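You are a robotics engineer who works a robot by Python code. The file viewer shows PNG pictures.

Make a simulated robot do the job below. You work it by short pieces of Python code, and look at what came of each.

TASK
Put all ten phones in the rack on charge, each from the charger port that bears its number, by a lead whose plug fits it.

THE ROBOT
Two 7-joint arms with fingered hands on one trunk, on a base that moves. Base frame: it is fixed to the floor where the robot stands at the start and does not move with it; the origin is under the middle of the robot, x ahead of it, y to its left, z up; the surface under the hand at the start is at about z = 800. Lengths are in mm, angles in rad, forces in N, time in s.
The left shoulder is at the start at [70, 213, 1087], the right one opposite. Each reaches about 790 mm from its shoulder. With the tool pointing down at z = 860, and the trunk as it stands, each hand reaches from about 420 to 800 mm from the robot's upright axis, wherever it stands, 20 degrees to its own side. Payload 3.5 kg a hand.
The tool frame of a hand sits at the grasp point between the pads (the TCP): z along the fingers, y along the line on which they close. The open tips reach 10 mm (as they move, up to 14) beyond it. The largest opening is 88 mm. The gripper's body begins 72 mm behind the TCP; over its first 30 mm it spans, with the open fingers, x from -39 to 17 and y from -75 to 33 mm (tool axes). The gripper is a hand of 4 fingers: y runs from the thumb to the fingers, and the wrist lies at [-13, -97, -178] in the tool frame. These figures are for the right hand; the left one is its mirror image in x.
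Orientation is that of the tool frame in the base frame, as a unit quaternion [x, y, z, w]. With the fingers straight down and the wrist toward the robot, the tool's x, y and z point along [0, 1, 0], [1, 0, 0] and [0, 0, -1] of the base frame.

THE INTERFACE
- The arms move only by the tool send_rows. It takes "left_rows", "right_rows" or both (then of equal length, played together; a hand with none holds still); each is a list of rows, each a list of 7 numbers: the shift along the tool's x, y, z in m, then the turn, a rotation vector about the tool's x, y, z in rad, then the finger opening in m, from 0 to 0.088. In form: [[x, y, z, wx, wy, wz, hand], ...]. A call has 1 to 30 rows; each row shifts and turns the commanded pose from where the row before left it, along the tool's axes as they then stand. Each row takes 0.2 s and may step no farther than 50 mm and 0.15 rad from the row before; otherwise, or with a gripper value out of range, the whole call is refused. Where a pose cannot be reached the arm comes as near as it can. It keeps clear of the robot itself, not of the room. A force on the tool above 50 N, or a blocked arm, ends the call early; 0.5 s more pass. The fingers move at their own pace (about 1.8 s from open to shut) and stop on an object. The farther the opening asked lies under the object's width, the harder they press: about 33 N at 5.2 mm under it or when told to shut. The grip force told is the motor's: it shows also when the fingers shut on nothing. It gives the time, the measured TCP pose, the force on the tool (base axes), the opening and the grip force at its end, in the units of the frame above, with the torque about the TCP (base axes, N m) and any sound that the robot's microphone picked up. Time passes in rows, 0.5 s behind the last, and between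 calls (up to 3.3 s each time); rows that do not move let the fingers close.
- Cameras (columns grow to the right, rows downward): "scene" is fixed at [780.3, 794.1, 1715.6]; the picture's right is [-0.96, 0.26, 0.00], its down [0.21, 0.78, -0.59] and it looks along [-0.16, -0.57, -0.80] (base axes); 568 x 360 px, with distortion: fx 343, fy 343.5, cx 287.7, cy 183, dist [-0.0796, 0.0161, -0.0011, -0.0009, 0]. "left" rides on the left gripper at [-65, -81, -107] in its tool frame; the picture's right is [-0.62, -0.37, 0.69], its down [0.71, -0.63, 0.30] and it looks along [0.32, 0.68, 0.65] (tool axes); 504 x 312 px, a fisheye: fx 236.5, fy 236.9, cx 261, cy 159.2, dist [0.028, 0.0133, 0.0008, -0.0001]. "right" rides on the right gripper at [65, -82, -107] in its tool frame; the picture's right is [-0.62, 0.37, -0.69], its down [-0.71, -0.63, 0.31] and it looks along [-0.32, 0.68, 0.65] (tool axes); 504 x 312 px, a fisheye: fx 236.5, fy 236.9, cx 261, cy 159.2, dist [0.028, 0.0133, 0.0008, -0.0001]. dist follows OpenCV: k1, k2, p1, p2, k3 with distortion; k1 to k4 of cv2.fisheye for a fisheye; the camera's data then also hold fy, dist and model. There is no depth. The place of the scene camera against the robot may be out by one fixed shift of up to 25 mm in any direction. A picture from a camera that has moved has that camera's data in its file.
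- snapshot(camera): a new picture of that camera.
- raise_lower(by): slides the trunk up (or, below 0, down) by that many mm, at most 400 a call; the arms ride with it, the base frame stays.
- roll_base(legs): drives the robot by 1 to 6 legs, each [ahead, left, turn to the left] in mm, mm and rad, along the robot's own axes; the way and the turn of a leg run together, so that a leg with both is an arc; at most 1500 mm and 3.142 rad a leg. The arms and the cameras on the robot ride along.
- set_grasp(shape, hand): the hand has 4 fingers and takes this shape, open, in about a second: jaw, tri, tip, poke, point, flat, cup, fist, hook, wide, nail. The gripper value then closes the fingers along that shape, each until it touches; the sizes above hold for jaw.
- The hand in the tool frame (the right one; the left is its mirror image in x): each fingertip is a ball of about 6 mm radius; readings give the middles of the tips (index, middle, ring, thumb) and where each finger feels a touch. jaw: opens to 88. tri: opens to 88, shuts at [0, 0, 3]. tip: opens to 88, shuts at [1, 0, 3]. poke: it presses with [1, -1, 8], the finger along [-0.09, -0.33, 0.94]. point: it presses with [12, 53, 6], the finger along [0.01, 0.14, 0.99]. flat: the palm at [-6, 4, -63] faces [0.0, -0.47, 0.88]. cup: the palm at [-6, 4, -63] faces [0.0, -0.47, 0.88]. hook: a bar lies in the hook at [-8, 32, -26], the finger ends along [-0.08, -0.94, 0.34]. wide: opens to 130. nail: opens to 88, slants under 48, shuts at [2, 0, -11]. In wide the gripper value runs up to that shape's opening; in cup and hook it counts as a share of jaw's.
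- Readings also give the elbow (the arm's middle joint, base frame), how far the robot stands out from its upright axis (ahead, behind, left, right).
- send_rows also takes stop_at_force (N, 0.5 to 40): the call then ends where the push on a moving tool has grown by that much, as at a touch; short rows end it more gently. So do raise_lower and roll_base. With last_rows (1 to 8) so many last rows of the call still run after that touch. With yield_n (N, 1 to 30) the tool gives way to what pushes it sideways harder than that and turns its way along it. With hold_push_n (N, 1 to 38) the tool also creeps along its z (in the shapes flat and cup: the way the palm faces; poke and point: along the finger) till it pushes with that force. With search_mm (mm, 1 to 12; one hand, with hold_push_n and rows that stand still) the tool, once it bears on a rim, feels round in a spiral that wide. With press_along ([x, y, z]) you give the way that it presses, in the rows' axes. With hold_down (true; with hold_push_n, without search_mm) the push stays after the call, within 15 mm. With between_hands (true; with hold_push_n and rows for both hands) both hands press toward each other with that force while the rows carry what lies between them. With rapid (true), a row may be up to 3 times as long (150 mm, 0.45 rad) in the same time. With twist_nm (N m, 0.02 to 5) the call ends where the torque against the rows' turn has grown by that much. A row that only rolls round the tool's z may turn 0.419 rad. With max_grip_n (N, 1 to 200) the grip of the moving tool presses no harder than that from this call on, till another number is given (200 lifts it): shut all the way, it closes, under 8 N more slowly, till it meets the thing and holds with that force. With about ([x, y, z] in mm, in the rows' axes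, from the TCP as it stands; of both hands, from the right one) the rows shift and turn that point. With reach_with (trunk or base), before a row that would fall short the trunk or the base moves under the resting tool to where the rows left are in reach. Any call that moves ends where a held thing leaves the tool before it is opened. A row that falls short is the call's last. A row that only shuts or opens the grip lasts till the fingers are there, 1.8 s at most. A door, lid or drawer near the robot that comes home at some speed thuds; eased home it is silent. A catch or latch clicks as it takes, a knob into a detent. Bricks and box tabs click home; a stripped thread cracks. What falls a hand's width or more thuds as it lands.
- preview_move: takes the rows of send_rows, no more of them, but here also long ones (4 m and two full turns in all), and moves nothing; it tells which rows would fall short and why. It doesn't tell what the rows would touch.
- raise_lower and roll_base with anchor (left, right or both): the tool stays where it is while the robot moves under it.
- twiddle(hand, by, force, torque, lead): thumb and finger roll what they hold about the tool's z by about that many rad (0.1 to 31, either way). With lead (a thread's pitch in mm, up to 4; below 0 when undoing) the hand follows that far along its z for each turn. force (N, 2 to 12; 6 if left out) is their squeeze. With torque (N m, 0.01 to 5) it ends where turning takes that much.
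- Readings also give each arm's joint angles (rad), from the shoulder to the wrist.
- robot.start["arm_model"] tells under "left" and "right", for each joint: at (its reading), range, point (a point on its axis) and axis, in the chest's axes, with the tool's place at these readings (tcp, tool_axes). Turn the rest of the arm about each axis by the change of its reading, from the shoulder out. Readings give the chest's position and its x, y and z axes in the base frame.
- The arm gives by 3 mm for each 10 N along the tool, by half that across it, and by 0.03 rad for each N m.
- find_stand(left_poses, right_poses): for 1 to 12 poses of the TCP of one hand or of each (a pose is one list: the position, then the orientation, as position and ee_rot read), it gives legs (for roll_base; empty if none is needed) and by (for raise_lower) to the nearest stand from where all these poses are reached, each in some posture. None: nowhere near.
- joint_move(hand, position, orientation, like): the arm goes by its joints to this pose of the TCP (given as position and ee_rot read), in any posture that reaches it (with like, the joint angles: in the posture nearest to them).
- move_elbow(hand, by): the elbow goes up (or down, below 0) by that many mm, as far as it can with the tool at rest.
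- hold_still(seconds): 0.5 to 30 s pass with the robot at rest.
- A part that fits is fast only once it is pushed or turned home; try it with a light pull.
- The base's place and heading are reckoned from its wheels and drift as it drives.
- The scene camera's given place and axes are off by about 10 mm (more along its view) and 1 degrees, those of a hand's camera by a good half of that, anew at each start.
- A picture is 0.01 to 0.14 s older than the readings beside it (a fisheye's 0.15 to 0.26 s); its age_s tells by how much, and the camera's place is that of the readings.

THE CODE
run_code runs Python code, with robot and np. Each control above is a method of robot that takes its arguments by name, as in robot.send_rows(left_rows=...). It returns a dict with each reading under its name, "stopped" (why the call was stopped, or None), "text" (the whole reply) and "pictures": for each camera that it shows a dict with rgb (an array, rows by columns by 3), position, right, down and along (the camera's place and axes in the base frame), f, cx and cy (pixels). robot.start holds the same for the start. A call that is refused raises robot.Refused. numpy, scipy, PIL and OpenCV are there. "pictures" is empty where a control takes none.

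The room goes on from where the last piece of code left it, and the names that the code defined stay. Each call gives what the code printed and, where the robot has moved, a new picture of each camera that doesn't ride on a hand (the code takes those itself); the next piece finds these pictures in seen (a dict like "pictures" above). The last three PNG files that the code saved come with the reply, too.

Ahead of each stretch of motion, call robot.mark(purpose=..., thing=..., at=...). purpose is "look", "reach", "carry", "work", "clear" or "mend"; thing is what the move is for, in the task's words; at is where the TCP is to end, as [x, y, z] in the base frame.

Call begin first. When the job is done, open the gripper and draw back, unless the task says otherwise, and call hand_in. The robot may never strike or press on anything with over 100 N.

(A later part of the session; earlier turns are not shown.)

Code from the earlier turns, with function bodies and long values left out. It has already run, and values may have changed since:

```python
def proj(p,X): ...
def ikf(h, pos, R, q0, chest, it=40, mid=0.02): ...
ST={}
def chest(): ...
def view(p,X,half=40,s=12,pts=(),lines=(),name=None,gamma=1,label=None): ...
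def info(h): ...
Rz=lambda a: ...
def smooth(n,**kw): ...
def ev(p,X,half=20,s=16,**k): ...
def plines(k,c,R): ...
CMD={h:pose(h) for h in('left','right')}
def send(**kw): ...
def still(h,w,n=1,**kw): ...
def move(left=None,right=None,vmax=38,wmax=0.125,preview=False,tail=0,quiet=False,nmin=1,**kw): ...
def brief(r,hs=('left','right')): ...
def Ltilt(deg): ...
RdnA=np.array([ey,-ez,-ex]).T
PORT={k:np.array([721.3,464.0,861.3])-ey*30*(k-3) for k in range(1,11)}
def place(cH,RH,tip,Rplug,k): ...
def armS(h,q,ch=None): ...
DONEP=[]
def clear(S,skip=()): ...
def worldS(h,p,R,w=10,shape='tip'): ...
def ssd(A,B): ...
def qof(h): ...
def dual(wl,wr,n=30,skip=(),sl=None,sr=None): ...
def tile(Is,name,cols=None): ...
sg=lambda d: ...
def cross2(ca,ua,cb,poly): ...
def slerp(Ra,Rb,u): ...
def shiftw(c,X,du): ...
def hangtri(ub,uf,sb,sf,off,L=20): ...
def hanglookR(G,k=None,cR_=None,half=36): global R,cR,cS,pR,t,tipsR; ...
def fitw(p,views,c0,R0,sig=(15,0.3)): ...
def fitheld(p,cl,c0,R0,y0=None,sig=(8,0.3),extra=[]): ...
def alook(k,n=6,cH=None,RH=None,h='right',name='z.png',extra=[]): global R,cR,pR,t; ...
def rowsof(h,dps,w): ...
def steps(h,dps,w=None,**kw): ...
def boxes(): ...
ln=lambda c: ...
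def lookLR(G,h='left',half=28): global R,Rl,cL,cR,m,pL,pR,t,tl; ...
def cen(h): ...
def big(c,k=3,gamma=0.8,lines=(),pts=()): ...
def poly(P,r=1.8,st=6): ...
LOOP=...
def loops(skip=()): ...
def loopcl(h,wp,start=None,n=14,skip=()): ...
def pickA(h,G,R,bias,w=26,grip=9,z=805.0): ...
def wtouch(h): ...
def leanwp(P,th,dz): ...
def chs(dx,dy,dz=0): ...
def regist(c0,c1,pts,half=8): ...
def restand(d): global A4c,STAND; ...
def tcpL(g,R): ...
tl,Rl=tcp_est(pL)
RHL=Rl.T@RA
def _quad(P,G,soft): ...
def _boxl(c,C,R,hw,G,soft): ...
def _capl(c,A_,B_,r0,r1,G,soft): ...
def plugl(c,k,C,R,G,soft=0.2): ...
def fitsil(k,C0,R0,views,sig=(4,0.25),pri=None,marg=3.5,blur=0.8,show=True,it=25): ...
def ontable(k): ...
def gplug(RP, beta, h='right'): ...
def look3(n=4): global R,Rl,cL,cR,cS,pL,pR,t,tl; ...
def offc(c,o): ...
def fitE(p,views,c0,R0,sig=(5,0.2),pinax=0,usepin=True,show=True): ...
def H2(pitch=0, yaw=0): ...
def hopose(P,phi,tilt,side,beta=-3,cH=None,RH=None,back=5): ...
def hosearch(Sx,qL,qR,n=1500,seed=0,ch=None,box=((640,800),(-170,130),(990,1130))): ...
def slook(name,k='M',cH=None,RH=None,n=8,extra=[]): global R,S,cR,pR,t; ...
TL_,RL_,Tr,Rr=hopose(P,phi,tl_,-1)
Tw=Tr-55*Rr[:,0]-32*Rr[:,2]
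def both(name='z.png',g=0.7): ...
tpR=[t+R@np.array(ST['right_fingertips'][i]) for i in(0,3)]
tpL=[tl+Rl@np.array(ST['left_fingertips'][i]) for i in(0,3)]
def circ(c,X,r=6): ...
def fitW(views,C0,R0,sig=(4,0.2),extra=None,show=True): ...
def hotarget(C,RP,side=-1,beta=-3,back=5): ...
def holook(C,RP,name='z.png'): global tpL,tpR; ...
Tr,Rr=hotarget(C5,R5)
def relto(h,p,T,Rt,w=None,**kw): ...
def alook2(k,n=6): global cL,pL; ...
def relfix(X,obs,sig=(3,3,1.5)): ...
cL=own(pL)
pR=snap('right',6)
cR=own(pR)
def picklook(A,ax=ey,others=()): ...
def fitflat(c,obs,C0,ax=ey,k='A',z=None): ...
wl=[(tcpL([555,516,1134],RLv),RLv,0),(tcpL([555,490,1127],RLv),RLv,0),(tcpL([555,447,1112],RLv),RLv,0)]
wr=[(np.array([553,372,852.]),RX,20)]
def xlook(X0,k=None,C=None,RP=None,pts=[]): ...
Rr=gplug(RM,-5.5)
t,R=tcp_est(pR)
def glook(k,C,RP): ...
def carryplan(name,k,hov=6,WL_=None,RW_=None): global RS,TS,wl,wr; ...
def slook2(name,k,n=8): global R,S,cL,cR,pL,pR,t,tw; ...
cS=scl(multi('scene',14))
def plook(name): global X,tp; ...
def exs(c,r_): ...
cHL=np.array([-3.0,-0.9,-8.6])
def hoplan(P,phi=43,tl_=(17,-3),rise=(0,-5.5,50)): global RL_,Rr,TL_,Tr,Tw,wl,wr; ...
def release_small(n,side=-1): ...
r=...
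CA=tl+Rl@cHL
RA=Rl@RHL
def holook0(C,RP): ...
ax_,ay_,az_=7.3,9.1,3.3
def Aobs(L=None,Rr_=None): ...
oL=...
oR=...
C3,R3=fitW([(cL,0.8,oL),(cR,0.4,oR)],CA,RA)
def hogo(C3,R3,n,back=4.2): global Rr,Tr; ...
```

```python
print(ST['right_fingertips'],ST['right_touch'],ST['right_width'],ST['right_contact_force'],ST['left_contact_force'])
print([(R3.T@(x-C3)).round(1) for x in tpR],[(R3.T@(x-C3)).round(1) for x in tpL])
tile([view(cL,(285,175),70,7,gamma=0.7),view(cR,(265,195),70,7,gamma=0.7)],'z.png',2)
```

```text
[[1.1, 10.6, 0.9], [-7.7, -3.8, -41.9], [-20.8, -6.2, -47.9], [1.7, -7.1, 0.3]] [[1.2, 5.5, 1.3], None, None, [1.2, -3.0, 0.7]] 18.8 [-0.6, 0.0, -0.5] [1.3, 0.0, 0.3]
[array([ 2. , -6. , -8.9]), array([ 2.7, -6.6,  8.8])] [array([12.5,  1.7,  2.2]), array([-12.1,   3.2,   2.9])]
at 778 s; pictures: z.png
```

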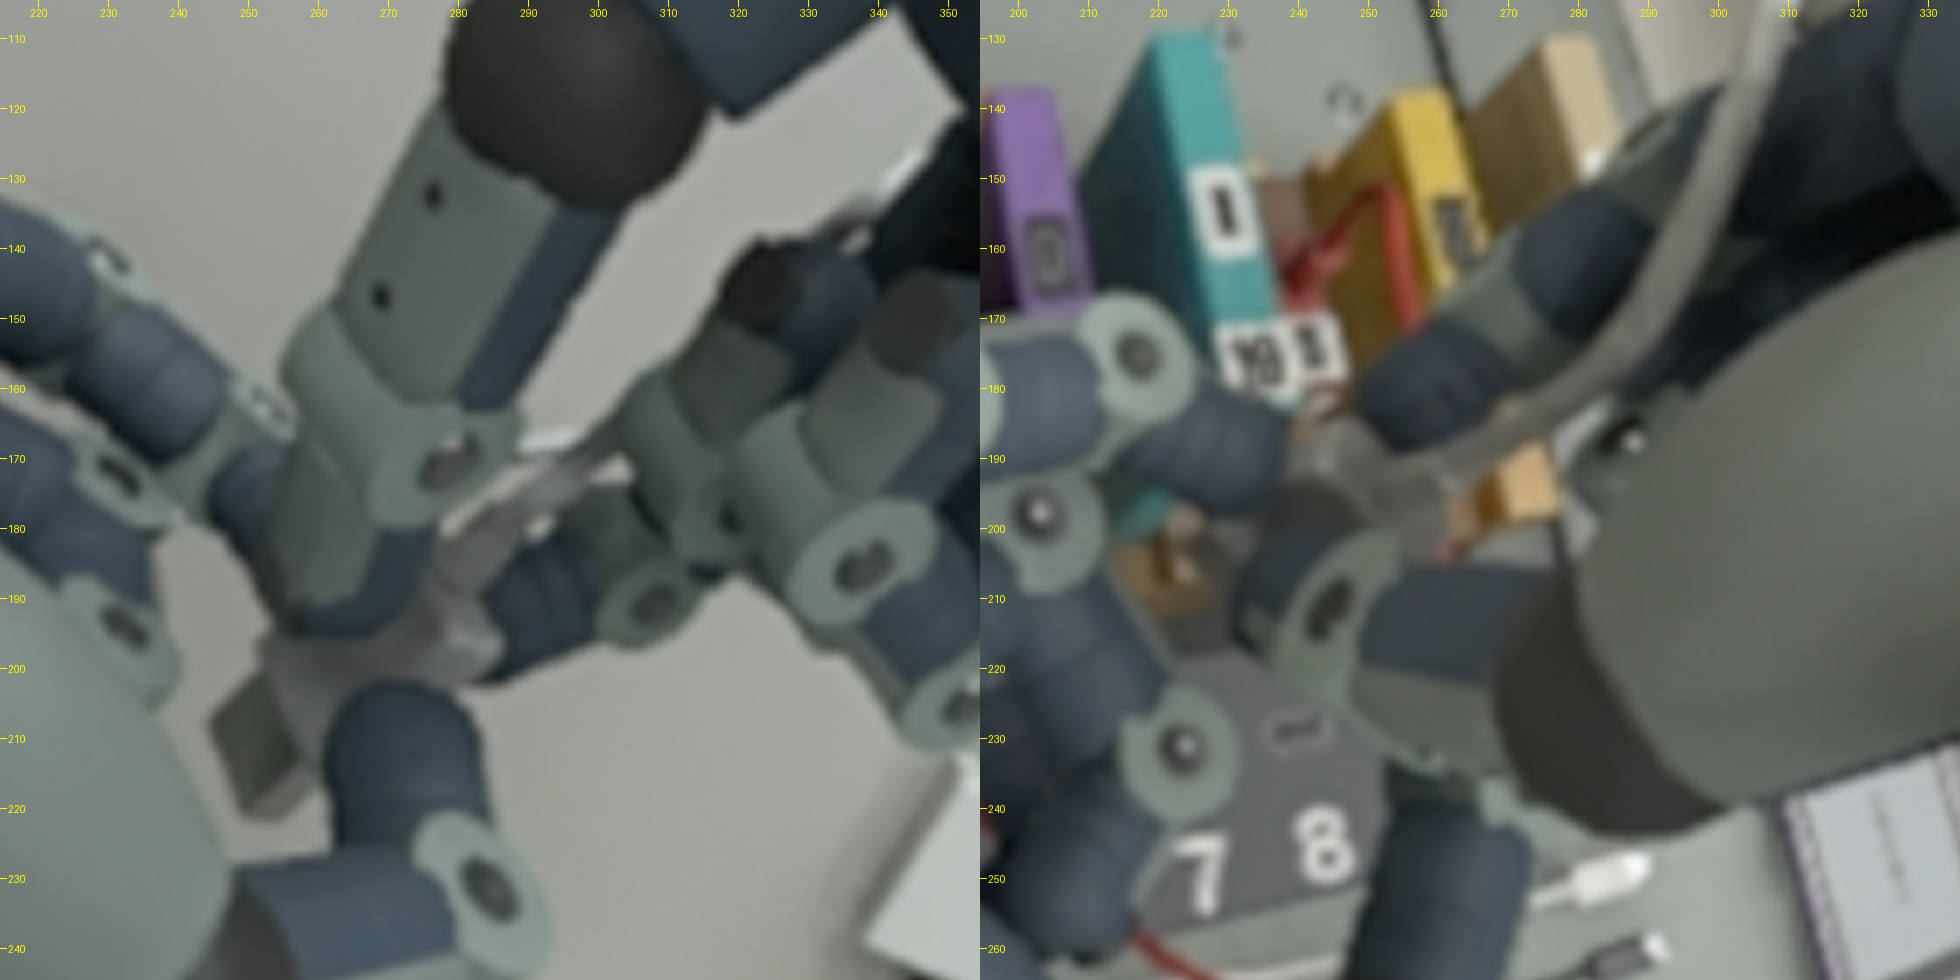

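```python
dv=R3@np.array([-2.3,1.2,0]);r=send(right_rows=rowsof('right',[dv*0,dv/2,dv/2,dv*0],23));brief(r,['right']);info('right')
look3(6);holook(C3,R3)
```

```text
t 779.3 stopped=None
 right p=[728.4, 387.8, 1100.6] F=[0.3, -0.3, 1.1] w=20.0 g=0.0 q=[ 2.43  0.13  0.69  1.4   0.96 -0.44  0.58]
  tips [[0.4, 18.2, 4.6], [0.1, -18.3, 3.4]] mid [ 728.9  389.4 1096.9] touch None
R pinch in plug [-1.1 -2.4  1.2]
at 779 s; pictures: scene, z.png
```

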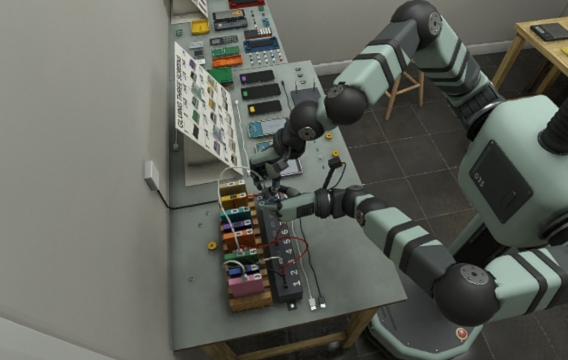

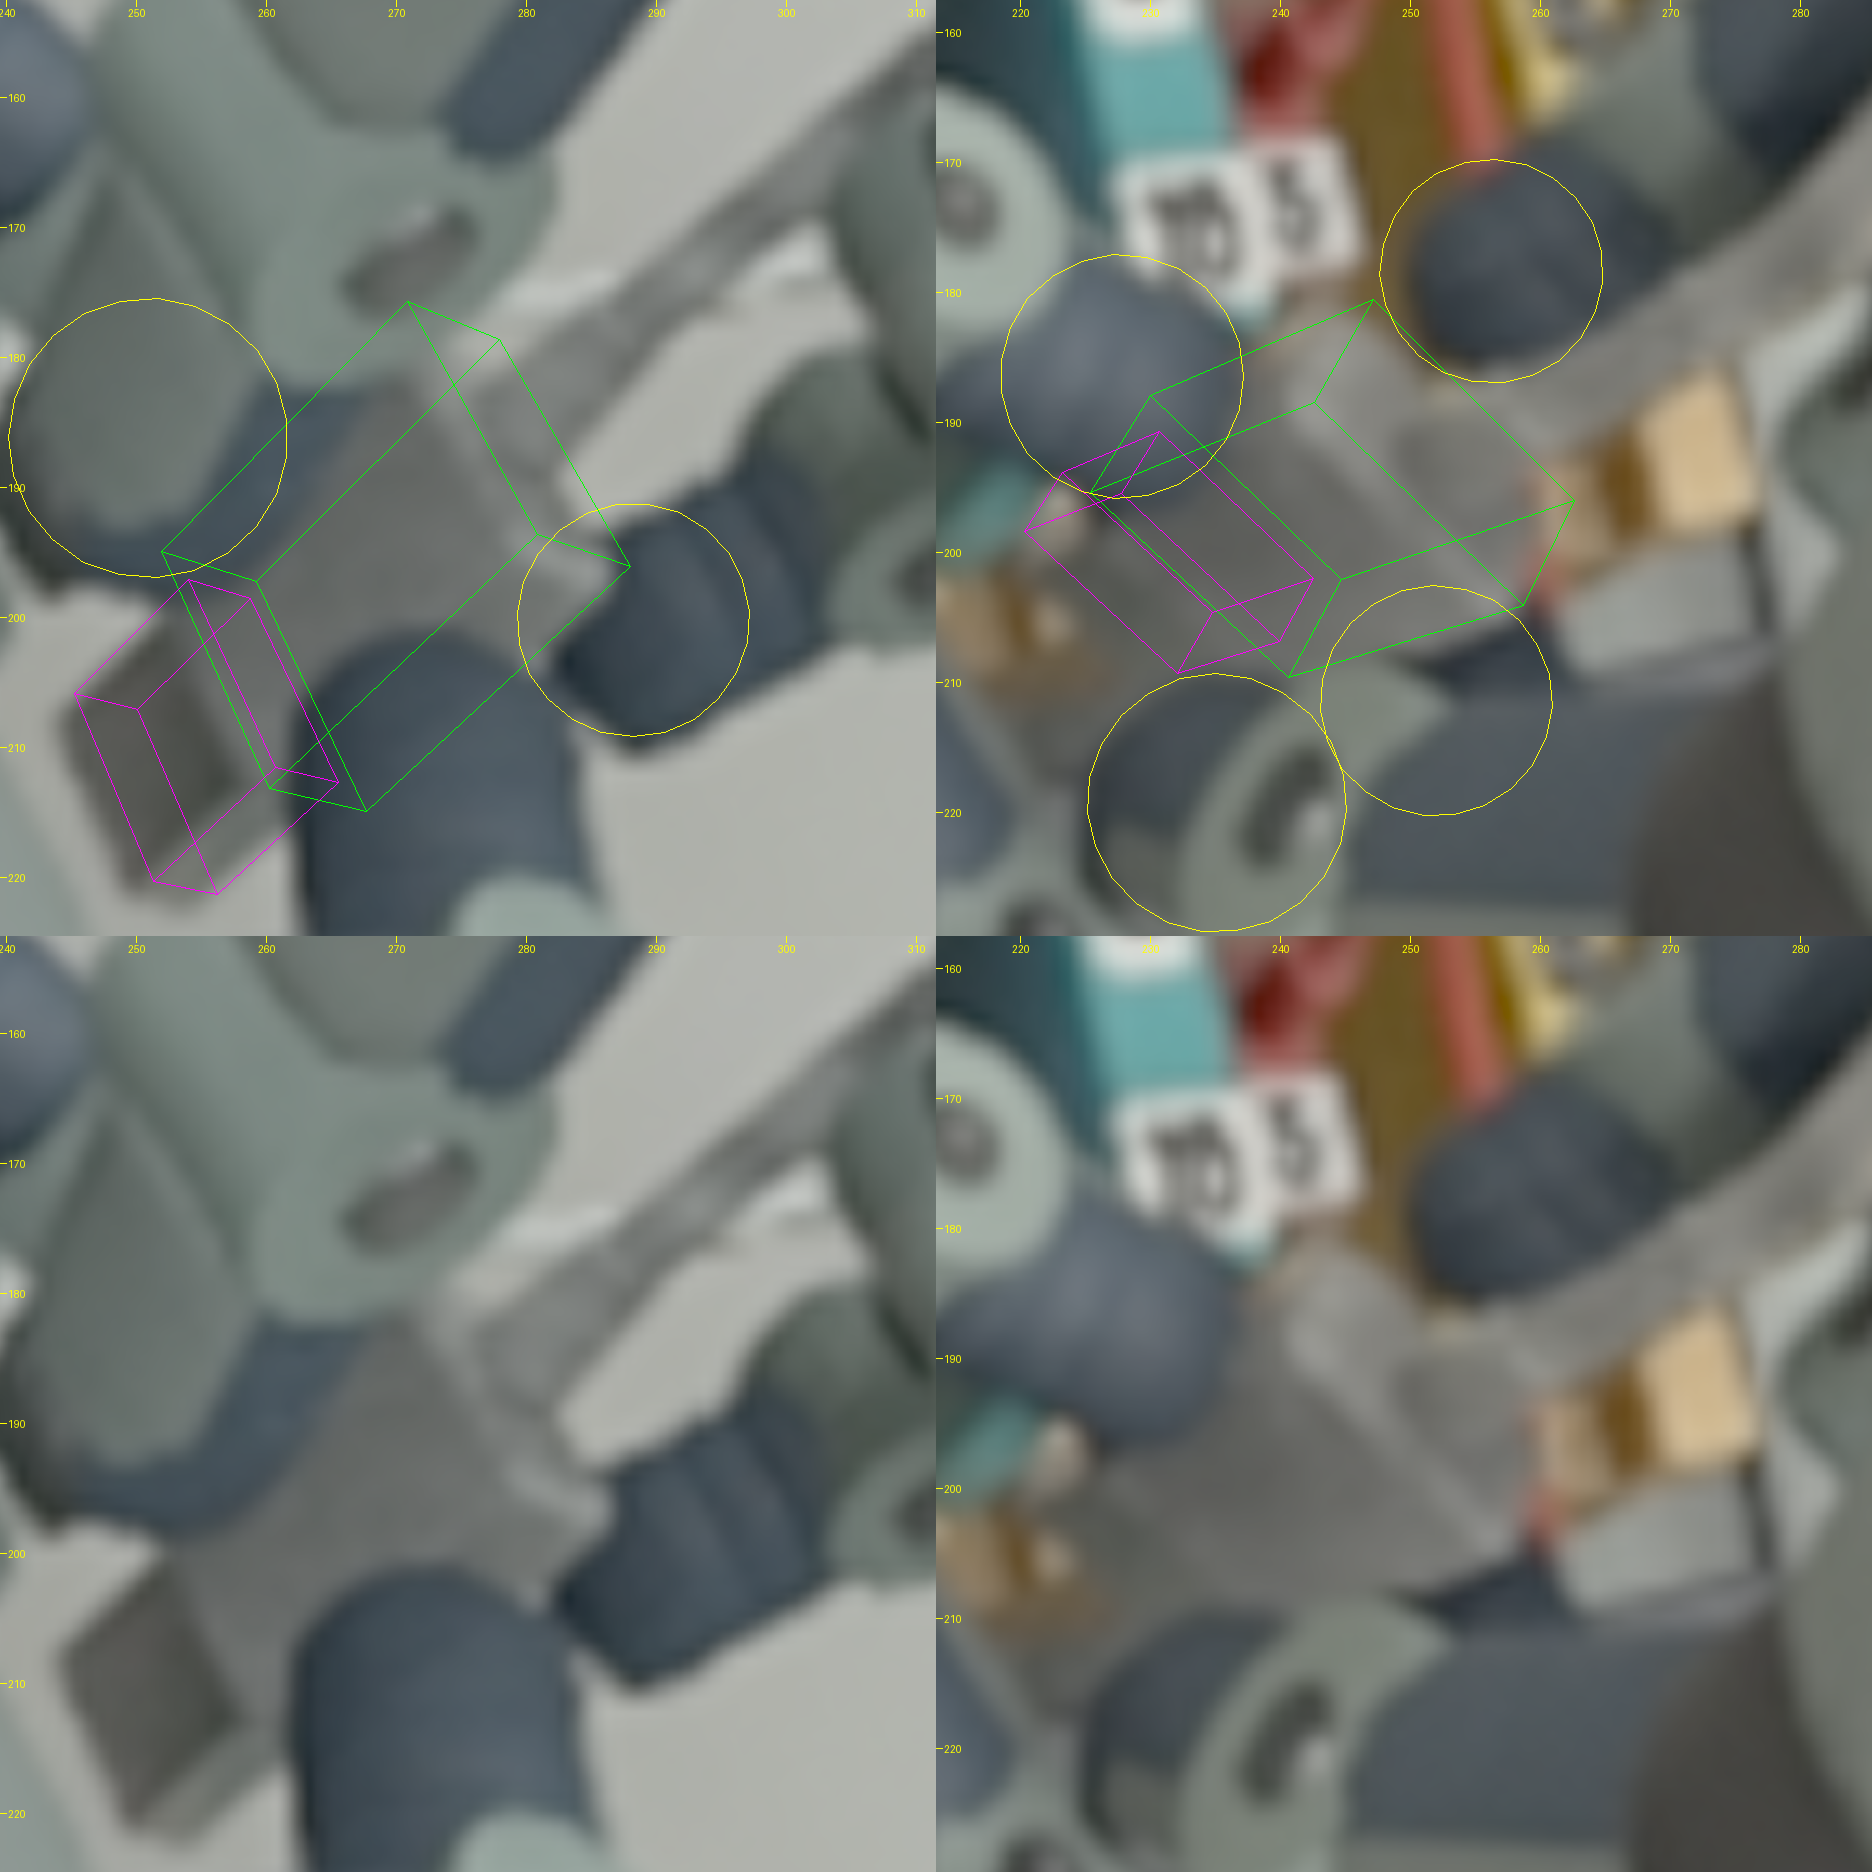

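```python
r=still('right',0,1,max_grip_n=10);brief(r,['right','left']);info('right');look3(6);holook(C3,R3)
```

```text
t 780.8 stopped=None
 right p=[728.3, 387.4, 1100.1] F=[0.26, -0.72, 0.02] w=0.1 g=10.3 q=[ 2.43  0.13  0.69  1.4   0.96 -0.43  0.58]
   touch [[0.8, 2.9, 3.6], None, None, [0.7, -4.9, 3.4]]
 left p=[737.3, 385.4, 1089.0] F=[-0.59, 0.96, -0.24] w=12.2 g=7.3 q=[1.76 0.07 1.18 1.61 0.22 1.26 0.33]
   touch [[-2.0, 7.6, -9.4], None, None, [-3.3, -8.8, -11.0]]
  tips [[0.9, 6.4, 4.5], [0.3, -8.7, 3.1]] mid [ 728.3  389.9 1097. ] touch [[0.8, 2.9, 3.6], None, None, [0.7, -4.9, 3.4]]
R pinch in plug [-0.8 -2.1  2. ]
at 781 s; pictures: scene, z.png
```

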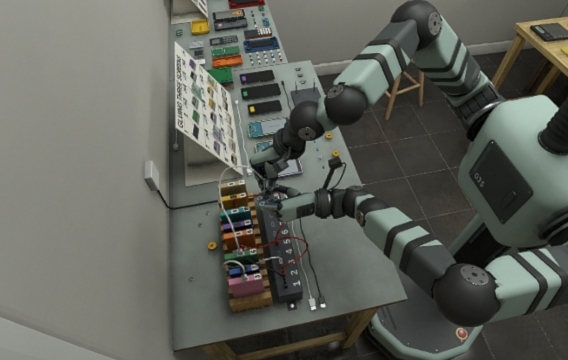

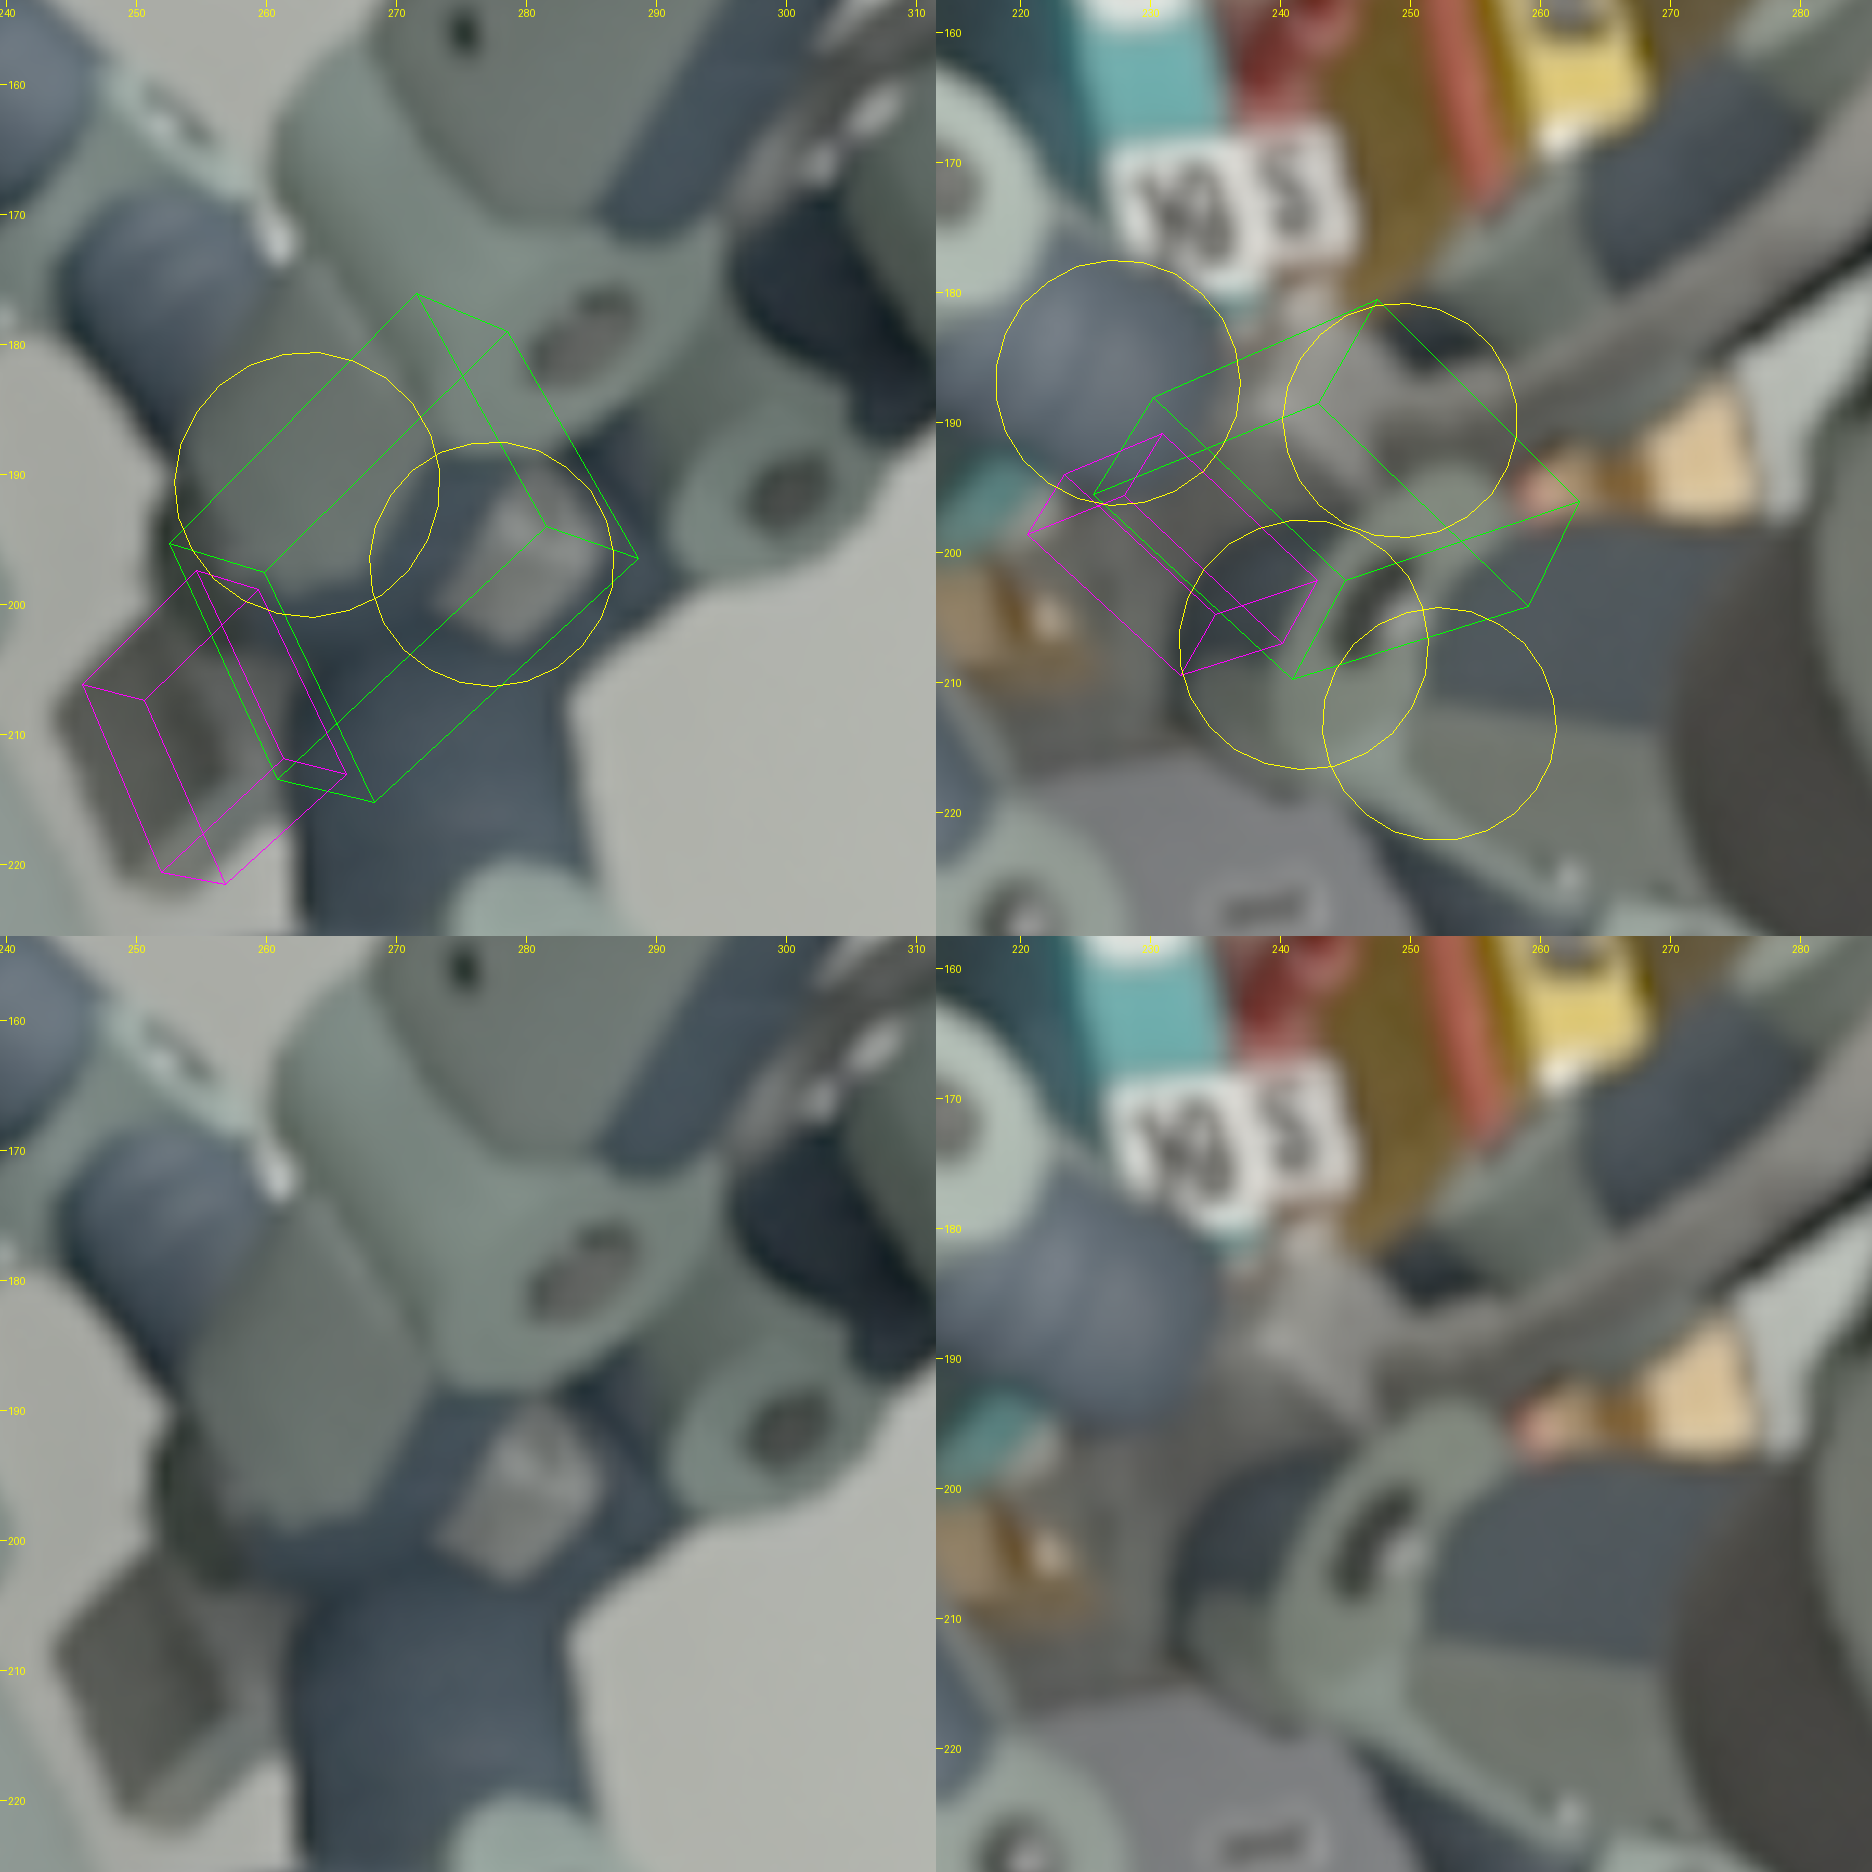

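```python
def Lrelease(n):
    pl0,Rl0=CMD['left'];robot.mark(purpose='clear',thing='large plug of the lead for phone %d'%n,at=(pl0+16*Rl0[:,0]-75*Rl0[:,2]).round().tolist())
    r=still('left',24,1)
    r=move(left=[(pl0+9*Rl0[:,0]-6*Rl0[:,2],Rl0,27),(pl0+15*Rl0[:,0]-35*Rl0[:,2],Rl0,27),(pl0+16*Rl0[:,0]-75*Rl0[:,2],Rl0,27)],nmin=5,quiet=True);brief(r,['right']);info('right');print(r.get('heard'));return r
cHA=R.T@(C3+R3@[0,0.7,1]-t);RHA=R.T@R3
r=Lrelease(6);look3(6)
tile([ev(cL,t+R@cHA,22,20,lines=plines('A',t+R@cHA,R@RHA)),ev(cR,(236,200),26,17,lines=plines('A',t+R@cHA,R@RHA)),big(cL,2),big(cR,2)],'z.png',2)
def fakecam(h,T,R_):
    c=dict(cL if h=='left' else cR);t0,R0=(tl,Rl) if h=='left' else (t,R);D=R_@R0.T
    c['position']=T+D@(np.array(c['position'])-t0)
    for k in('right','down','along'): c[k]=D@np.array(c[k])
    return c
Th,Rh=place(cHA,RHA,PORT[6]+[0,0,8],RdnA,'A');SR=np.vstack([worldS('right',Th,Rh,3),armS('right',ikf('right',Th,Rh,qof('right'),chest())[0])])
for g_,yw,ti in [((620,540,880),0,40),((630,520,870),0,45),((620,500,870),10,50),((600,480,870),15,55),((635,560,860),-10,35)]:
    R_=Rz(np.radians(yw))@Ltilt(ti);T_=tcpL(g_,R_);c=fakecam('left',T_,R_);q,e_,m_=ikf('left',T_,R_,qof('left'),chest());SL=np.vstack([worldS('left',T_,R_,25,'nail'),armS('left',q)])
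    print(g_,yw,ti,proj(c,PORT[6]).round(),(c['position']-PORT[6]).round(),round(ssd(SL,SR)),clear(SL),round(ssd(SL,loops())),round(m_,2))
```

```text
t 784.4 stopped=None
 right p=[728.6, 387.0, 1100.6] F=[0.2, -0.5, 0.7] w=0.1 g=9.8 q=[ 2.43  0.13  0.69  1.4   0.96 -0.43  0.58]
   touch [[0.8, 2.6, 3.3], None, None, [0.8, -5.0, 2.9]]
  tips [[0.9, 6.4, 4.5], [0.3, -8.7, 3.1]] mid [ 728.6  389.5 1097.5] touch [[0.8, 2.6, 3.3], None, None, [0.8, -5.0, 2.9]]
None
(620, 540, 880) 0 40 [358.  87.] [-183.  187.  138.] 121 (np.float64(31.8), 'charger') 68 0.57
(630, 520, 870) 0 45 [349.  97.] [-173.  178.  126.] 108 (np.float64(17.4), 'charger') 55 0.42
(620, 500, 870) 10 50 [351. 113.] [-188.  153.  123.] 101 (np.float64(26.3), 'charger') 56 0.38
(600, 480, 870) 15 55 [337. 117.] [-212.  135.  120.] 110 (np.float64(45.3), 'charger') 66 0.35
(635, 560, 860) -10 35 [352.  55.] [-165.  211.  119.] 133 (np.float64(12.1), 'charger') 61 0.44
at 784 s; pictures: scene, z.png
```

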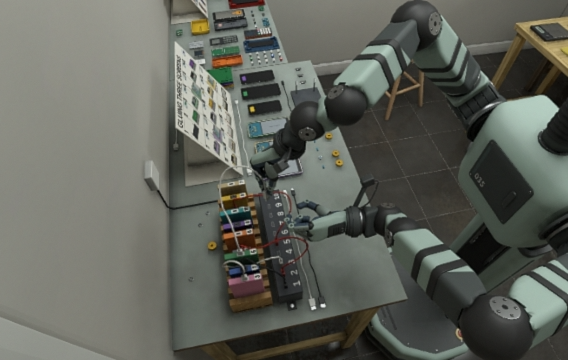

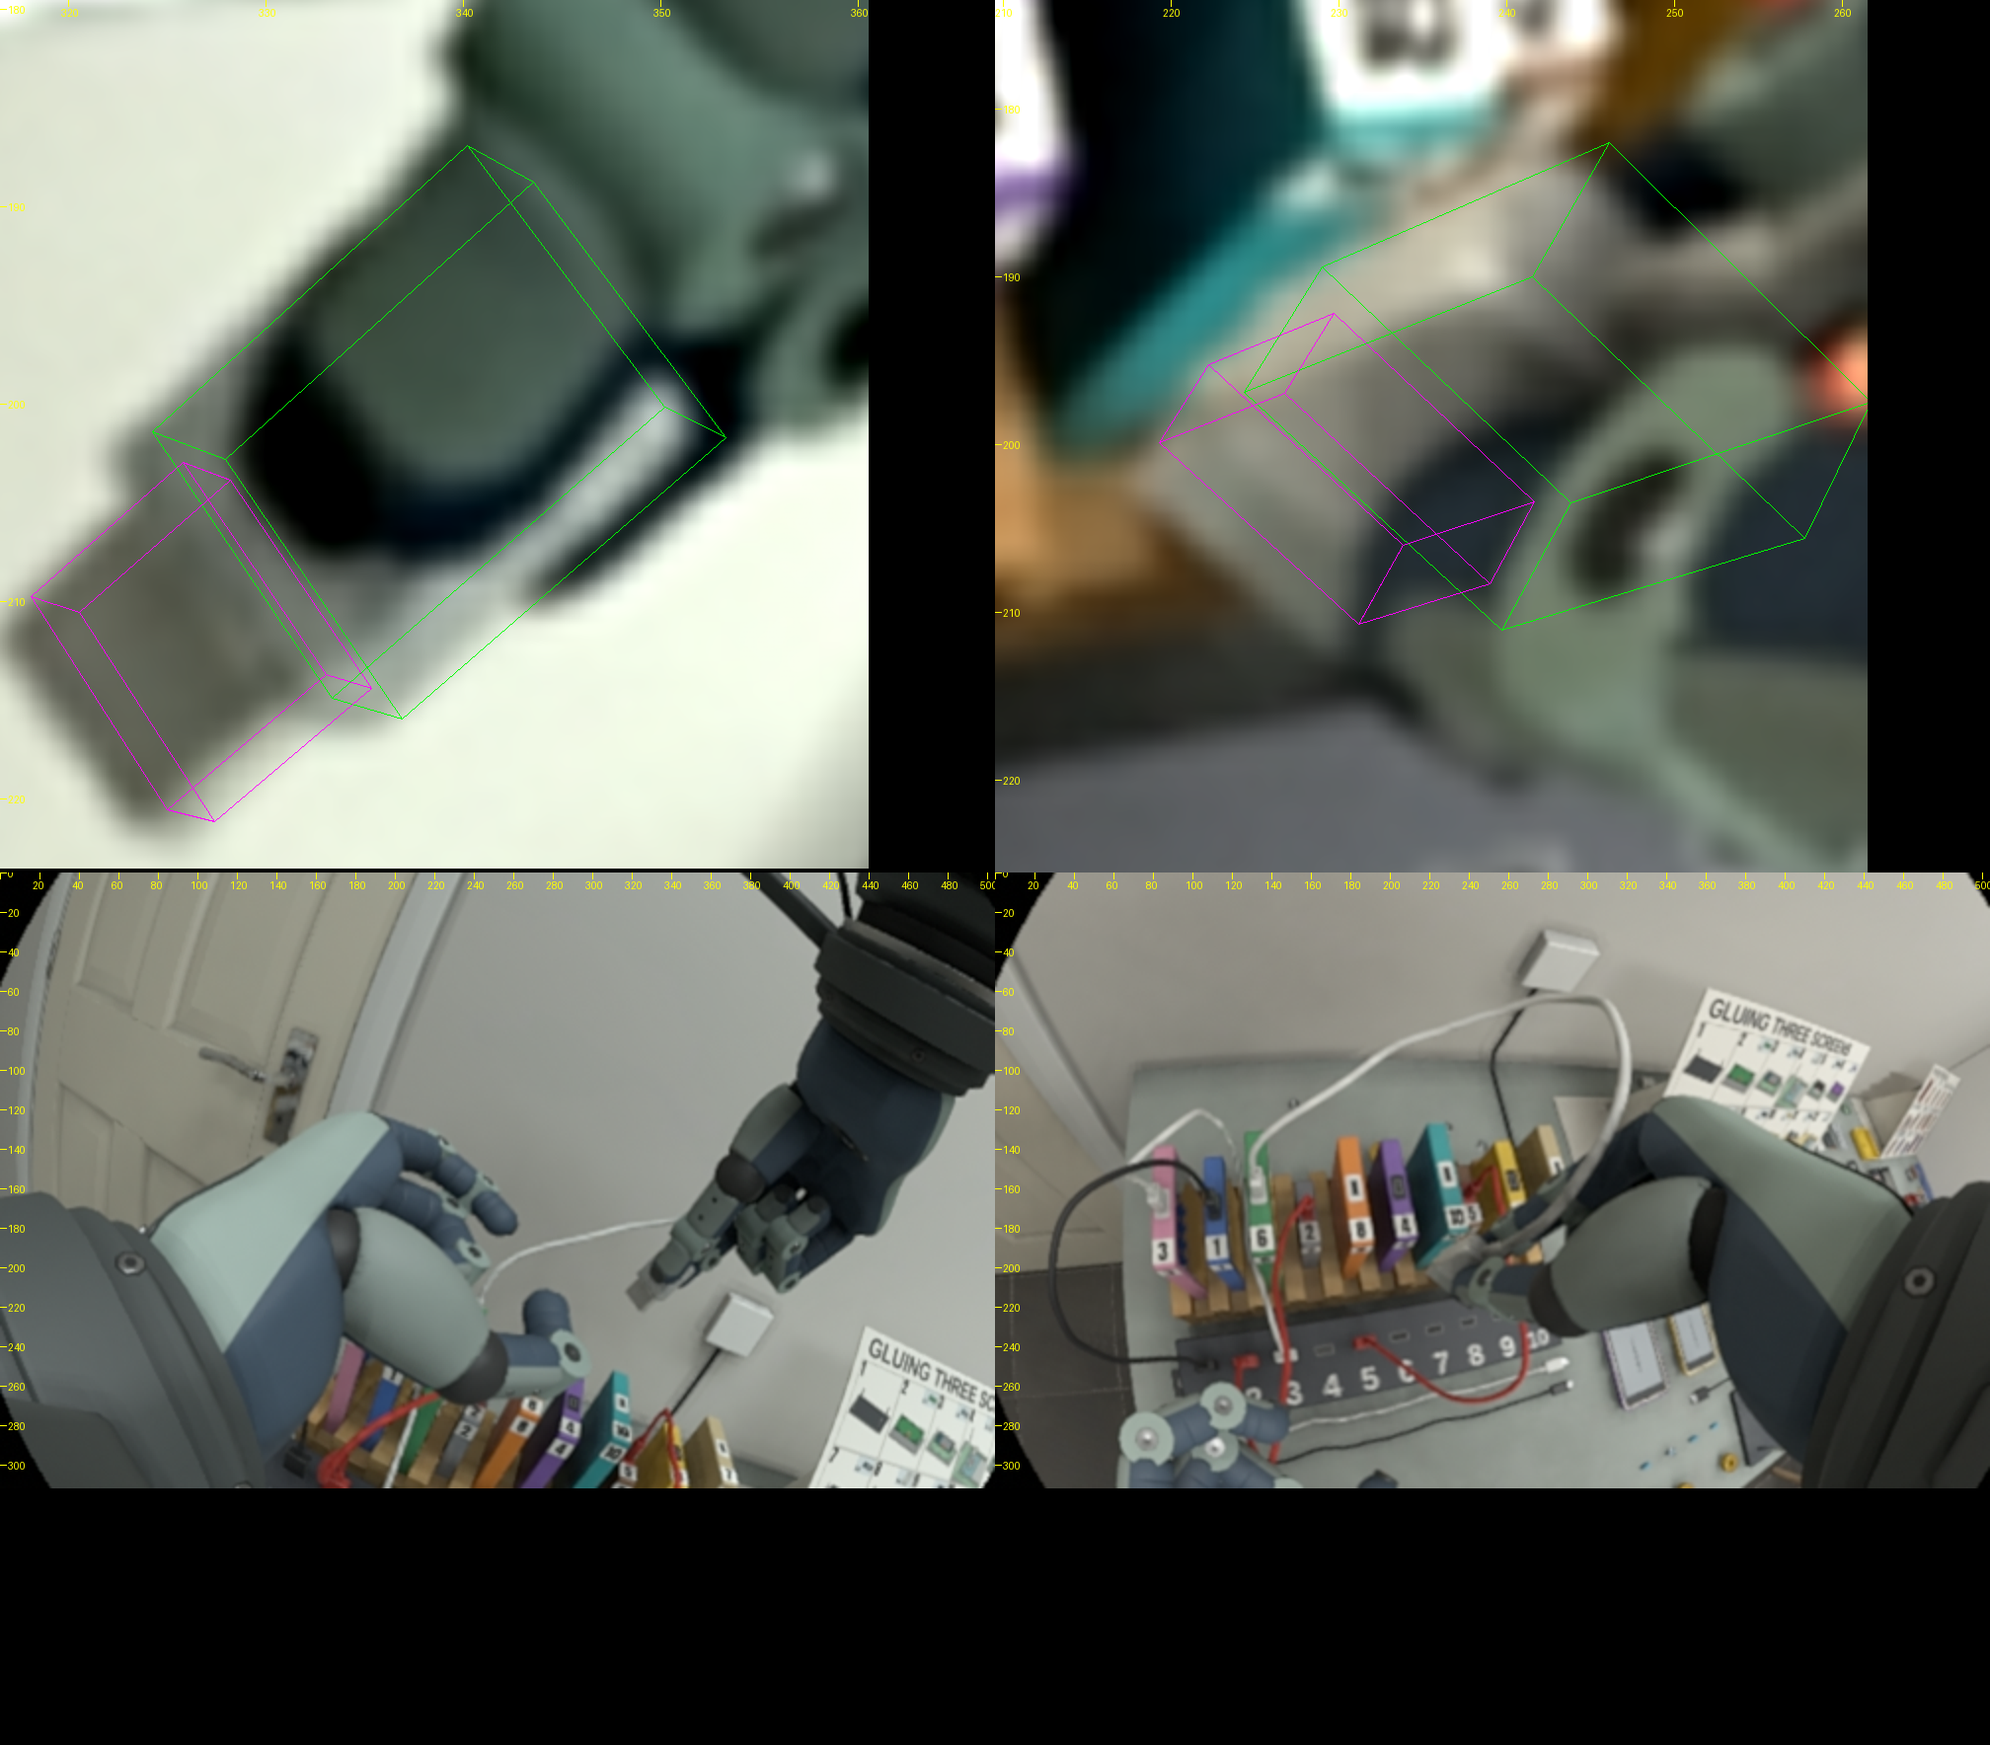

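```python
oR=Aobs({'+t+':(217.7,202),'+b+':(239.5,190),'+b-':(244,183)})+[((6,18.5,2.25),(-6,18.5,2.25),(229,213))]
oL=Aobs({'+t+':(316.7,211.3),'-t+':(323,221.3),'-t-':(325,222),'+f+':(322,203),'-f-':(335.5,216.7),'-b+':(350,199)})
cHA,RHA=fitE(pR,[(cR,0.2,oR),(cL,1.0,oL)],cHA,RHA,pinax=2)
pS_=np.array([(276,239),(279,230),(283,223),(288,214),(290,205),(288,196),(280,191.5),(268,193.5),(255,195),(234,199)])
for u in [(195,243),(210,255),(222,263),(235,267),(250,266),(262,256),(267,235)]:
    d_,Y=cross2(cR,u,cS,pS_);print(u,round(d_,1),Y.round())
Th,Rh=place(cHA,RHA,PORT[6]+[0,0,8],RdnA,'A');print(Th,Rh)
tile([view(cS,(750,380,960),56,8,gamma=0.7,lines=[np.array(v,float) for v in LOOP.values()]),view(cR,(190,210),100,4.5 if False else 4,gamma=0.7,lines=[np.array(v,float) for v in LOOP.values()])],'z.png',2)
```

```text
res [ 0.   0.5  0.1 -0.1 -0.1 -0.2  0.  -0.4 -0.4  0.4  0.   0.7  0.2  0.8 -0.6 -0.2 -0.2 -1.3  0.8] offs [-0.  -0.  -0.2  0.6] 
 c [ 1.6 -1.3  7.3] axis [-0.1  -0.06  0.99] wide [0.99 0.03 0.1 ] pinch in plug [-1.3 -3.4  0. ]
(195, 243) 0.0 [709. 404. 934.]
(210, 255) 0.0 [692. 395. 964.]
(222, 263) 0.0 [682. 389. 984.]
(235, 267) 0.1 [ 676.  381. 1000.]
(250, 266) 0.3 [ 679.  379. 1039.]
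(262, 256) 0.0 [644. 240. 744.]
(267, 235) 0.1 [ 698.  340. 1008.]
[720.06 371.43 895.02] [[ 0.01  1.    0.06]
 [ 1.   -0.01  0.1 ]
 [ 0.1   0.06 -0.99]]
at 784 s; pictures: z.png
```

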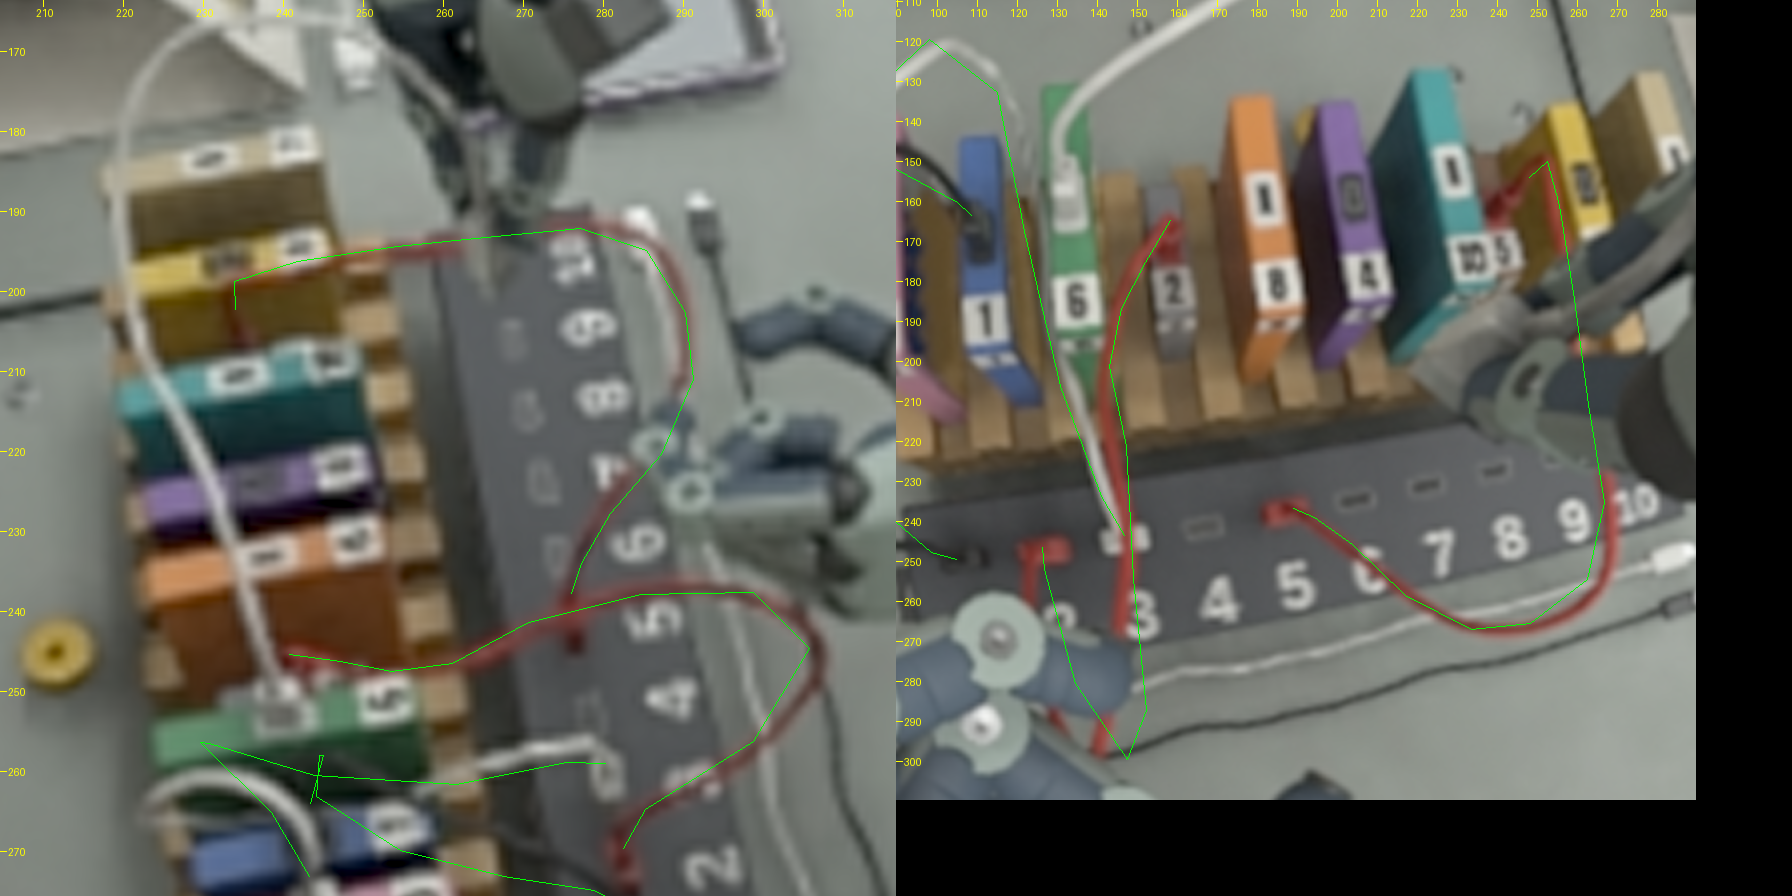

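```python
RLw=Ltilt(40);TLw=tcpL([618,535,880],RLw)
wl2=[(np.array([625,500,1060.]),Rz(np.radians(28))@Ltilt(68),27),(np.array([605,530,960.]),Rz(np.radians(10))@Ltilt(50),27),(TLw,RLw,20)]
wr=[(np.array([728,395,1080.]),Rz(np.radians(-35))@Rh,0),(np.array([727,403,1030.]),Rz(np.radians(-15))@Rh,0),(np.array([725,398,975.]),Rz(np.radians(-3))@Rh,0),(Th+[1,5,32],Rh,0),(Th+[-0.5,0,1],Rh,0)]
T=dual(wl2,wr);print(loopcl('left',wl2),loopcl('right',wr))
tx=move(left=wl2,right=wr,preview=True,nmin=18)
```

```text
mutual 51 at 0; dist [ 71.  94. 118. 141. 154. 161. 169. 178. 181. 188. 190.]
  left clear 35.1 ('charger', 1.0) ikerr 0.0 margin 0.24 [ 1.54  0.71  1.11  1.95  0.19  0.48 -0.5 ]
  right clear 17.4 ('A5', 1.0) ikerr 0.0 margin 0.36 [ 2.12  0.23  0.43  1.69  0.34  0.25 -0.14]
[79, 79, 81, 77, 78, 71, 64, 58, 53, 55, 58, 58, 60, 65] [90, 87, 84, 82, 80, 72, 66, 61, 50, 33, 26, 4, -14, -14]
18 every row is in reach
left fingertips at the last pose, as now bent (base frame): [[639.0, 534.0, 879.0], [617.0, 560.0, 895.0], [615.0, 576.0, 891.0], [599.0, 535.0, 879.0]]
right fingertips at the last pose, as now bent (base frame): [[725.0, 374.0, 893.0], [714.0, 361.0, 944.0], [711.0, 347.0, 949.0], [710.0, 374.0, 893.0]]
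at 784 s; pictures: scene
```

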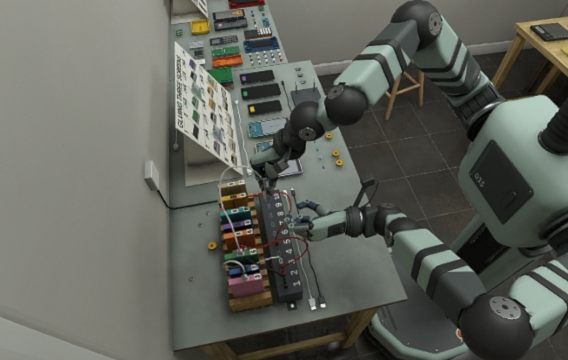

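```python
robot.mark(purpose='carry',thing='large plug of the lead for phone 6, to port 6',at=Th.round().tolist())
r=smooth(19,left=wl2,right=wr,tail=1);print(r.get('heard'));info('right')
alook2(6);look3(2);both('y.png')
```

```text
t 788.7 stopped=None
 left p=[619.3, 529.3, 869.1] F=[-0.3, -0.2, -0.4] w=20.5 g=0.0 q=[ 1.58  0.69  1.05  1.96  0.17  0.49 -0.47]
 right p=[719.3, 374.8, 895.5] F=[0.7, -0.6, -0.2] w=0.1 g=9.7 q=[ 2.13  0.23  0.44  1.7   0.36  0.26 -0.13]
   touch [[1.4, 3.7, 4.1], None, None, [-0.7, -6.0, 2.4]]
  err left [ 1.5 -0.3 -1.3] [ 0. -0.  0.]
  err right [-0.3  3.4 -0.5] [-0.2  0.2 -0.4]
None
  tips [[0.9, 6.4, 4.5], [0.3, -8.7, 3.1]] mid [718.4 375.8 891.7] touch [[1.4, 3.7, 4.1], None, None, [-0.7, -6.0, 2.4]]
tip-port [-1.3  3.4  9. ] rot [-0.2  0.1 -0.4]
at 789 s; pictures: scene, z.png, y.png
```

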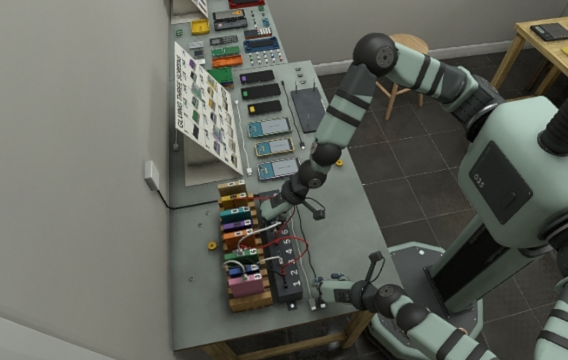

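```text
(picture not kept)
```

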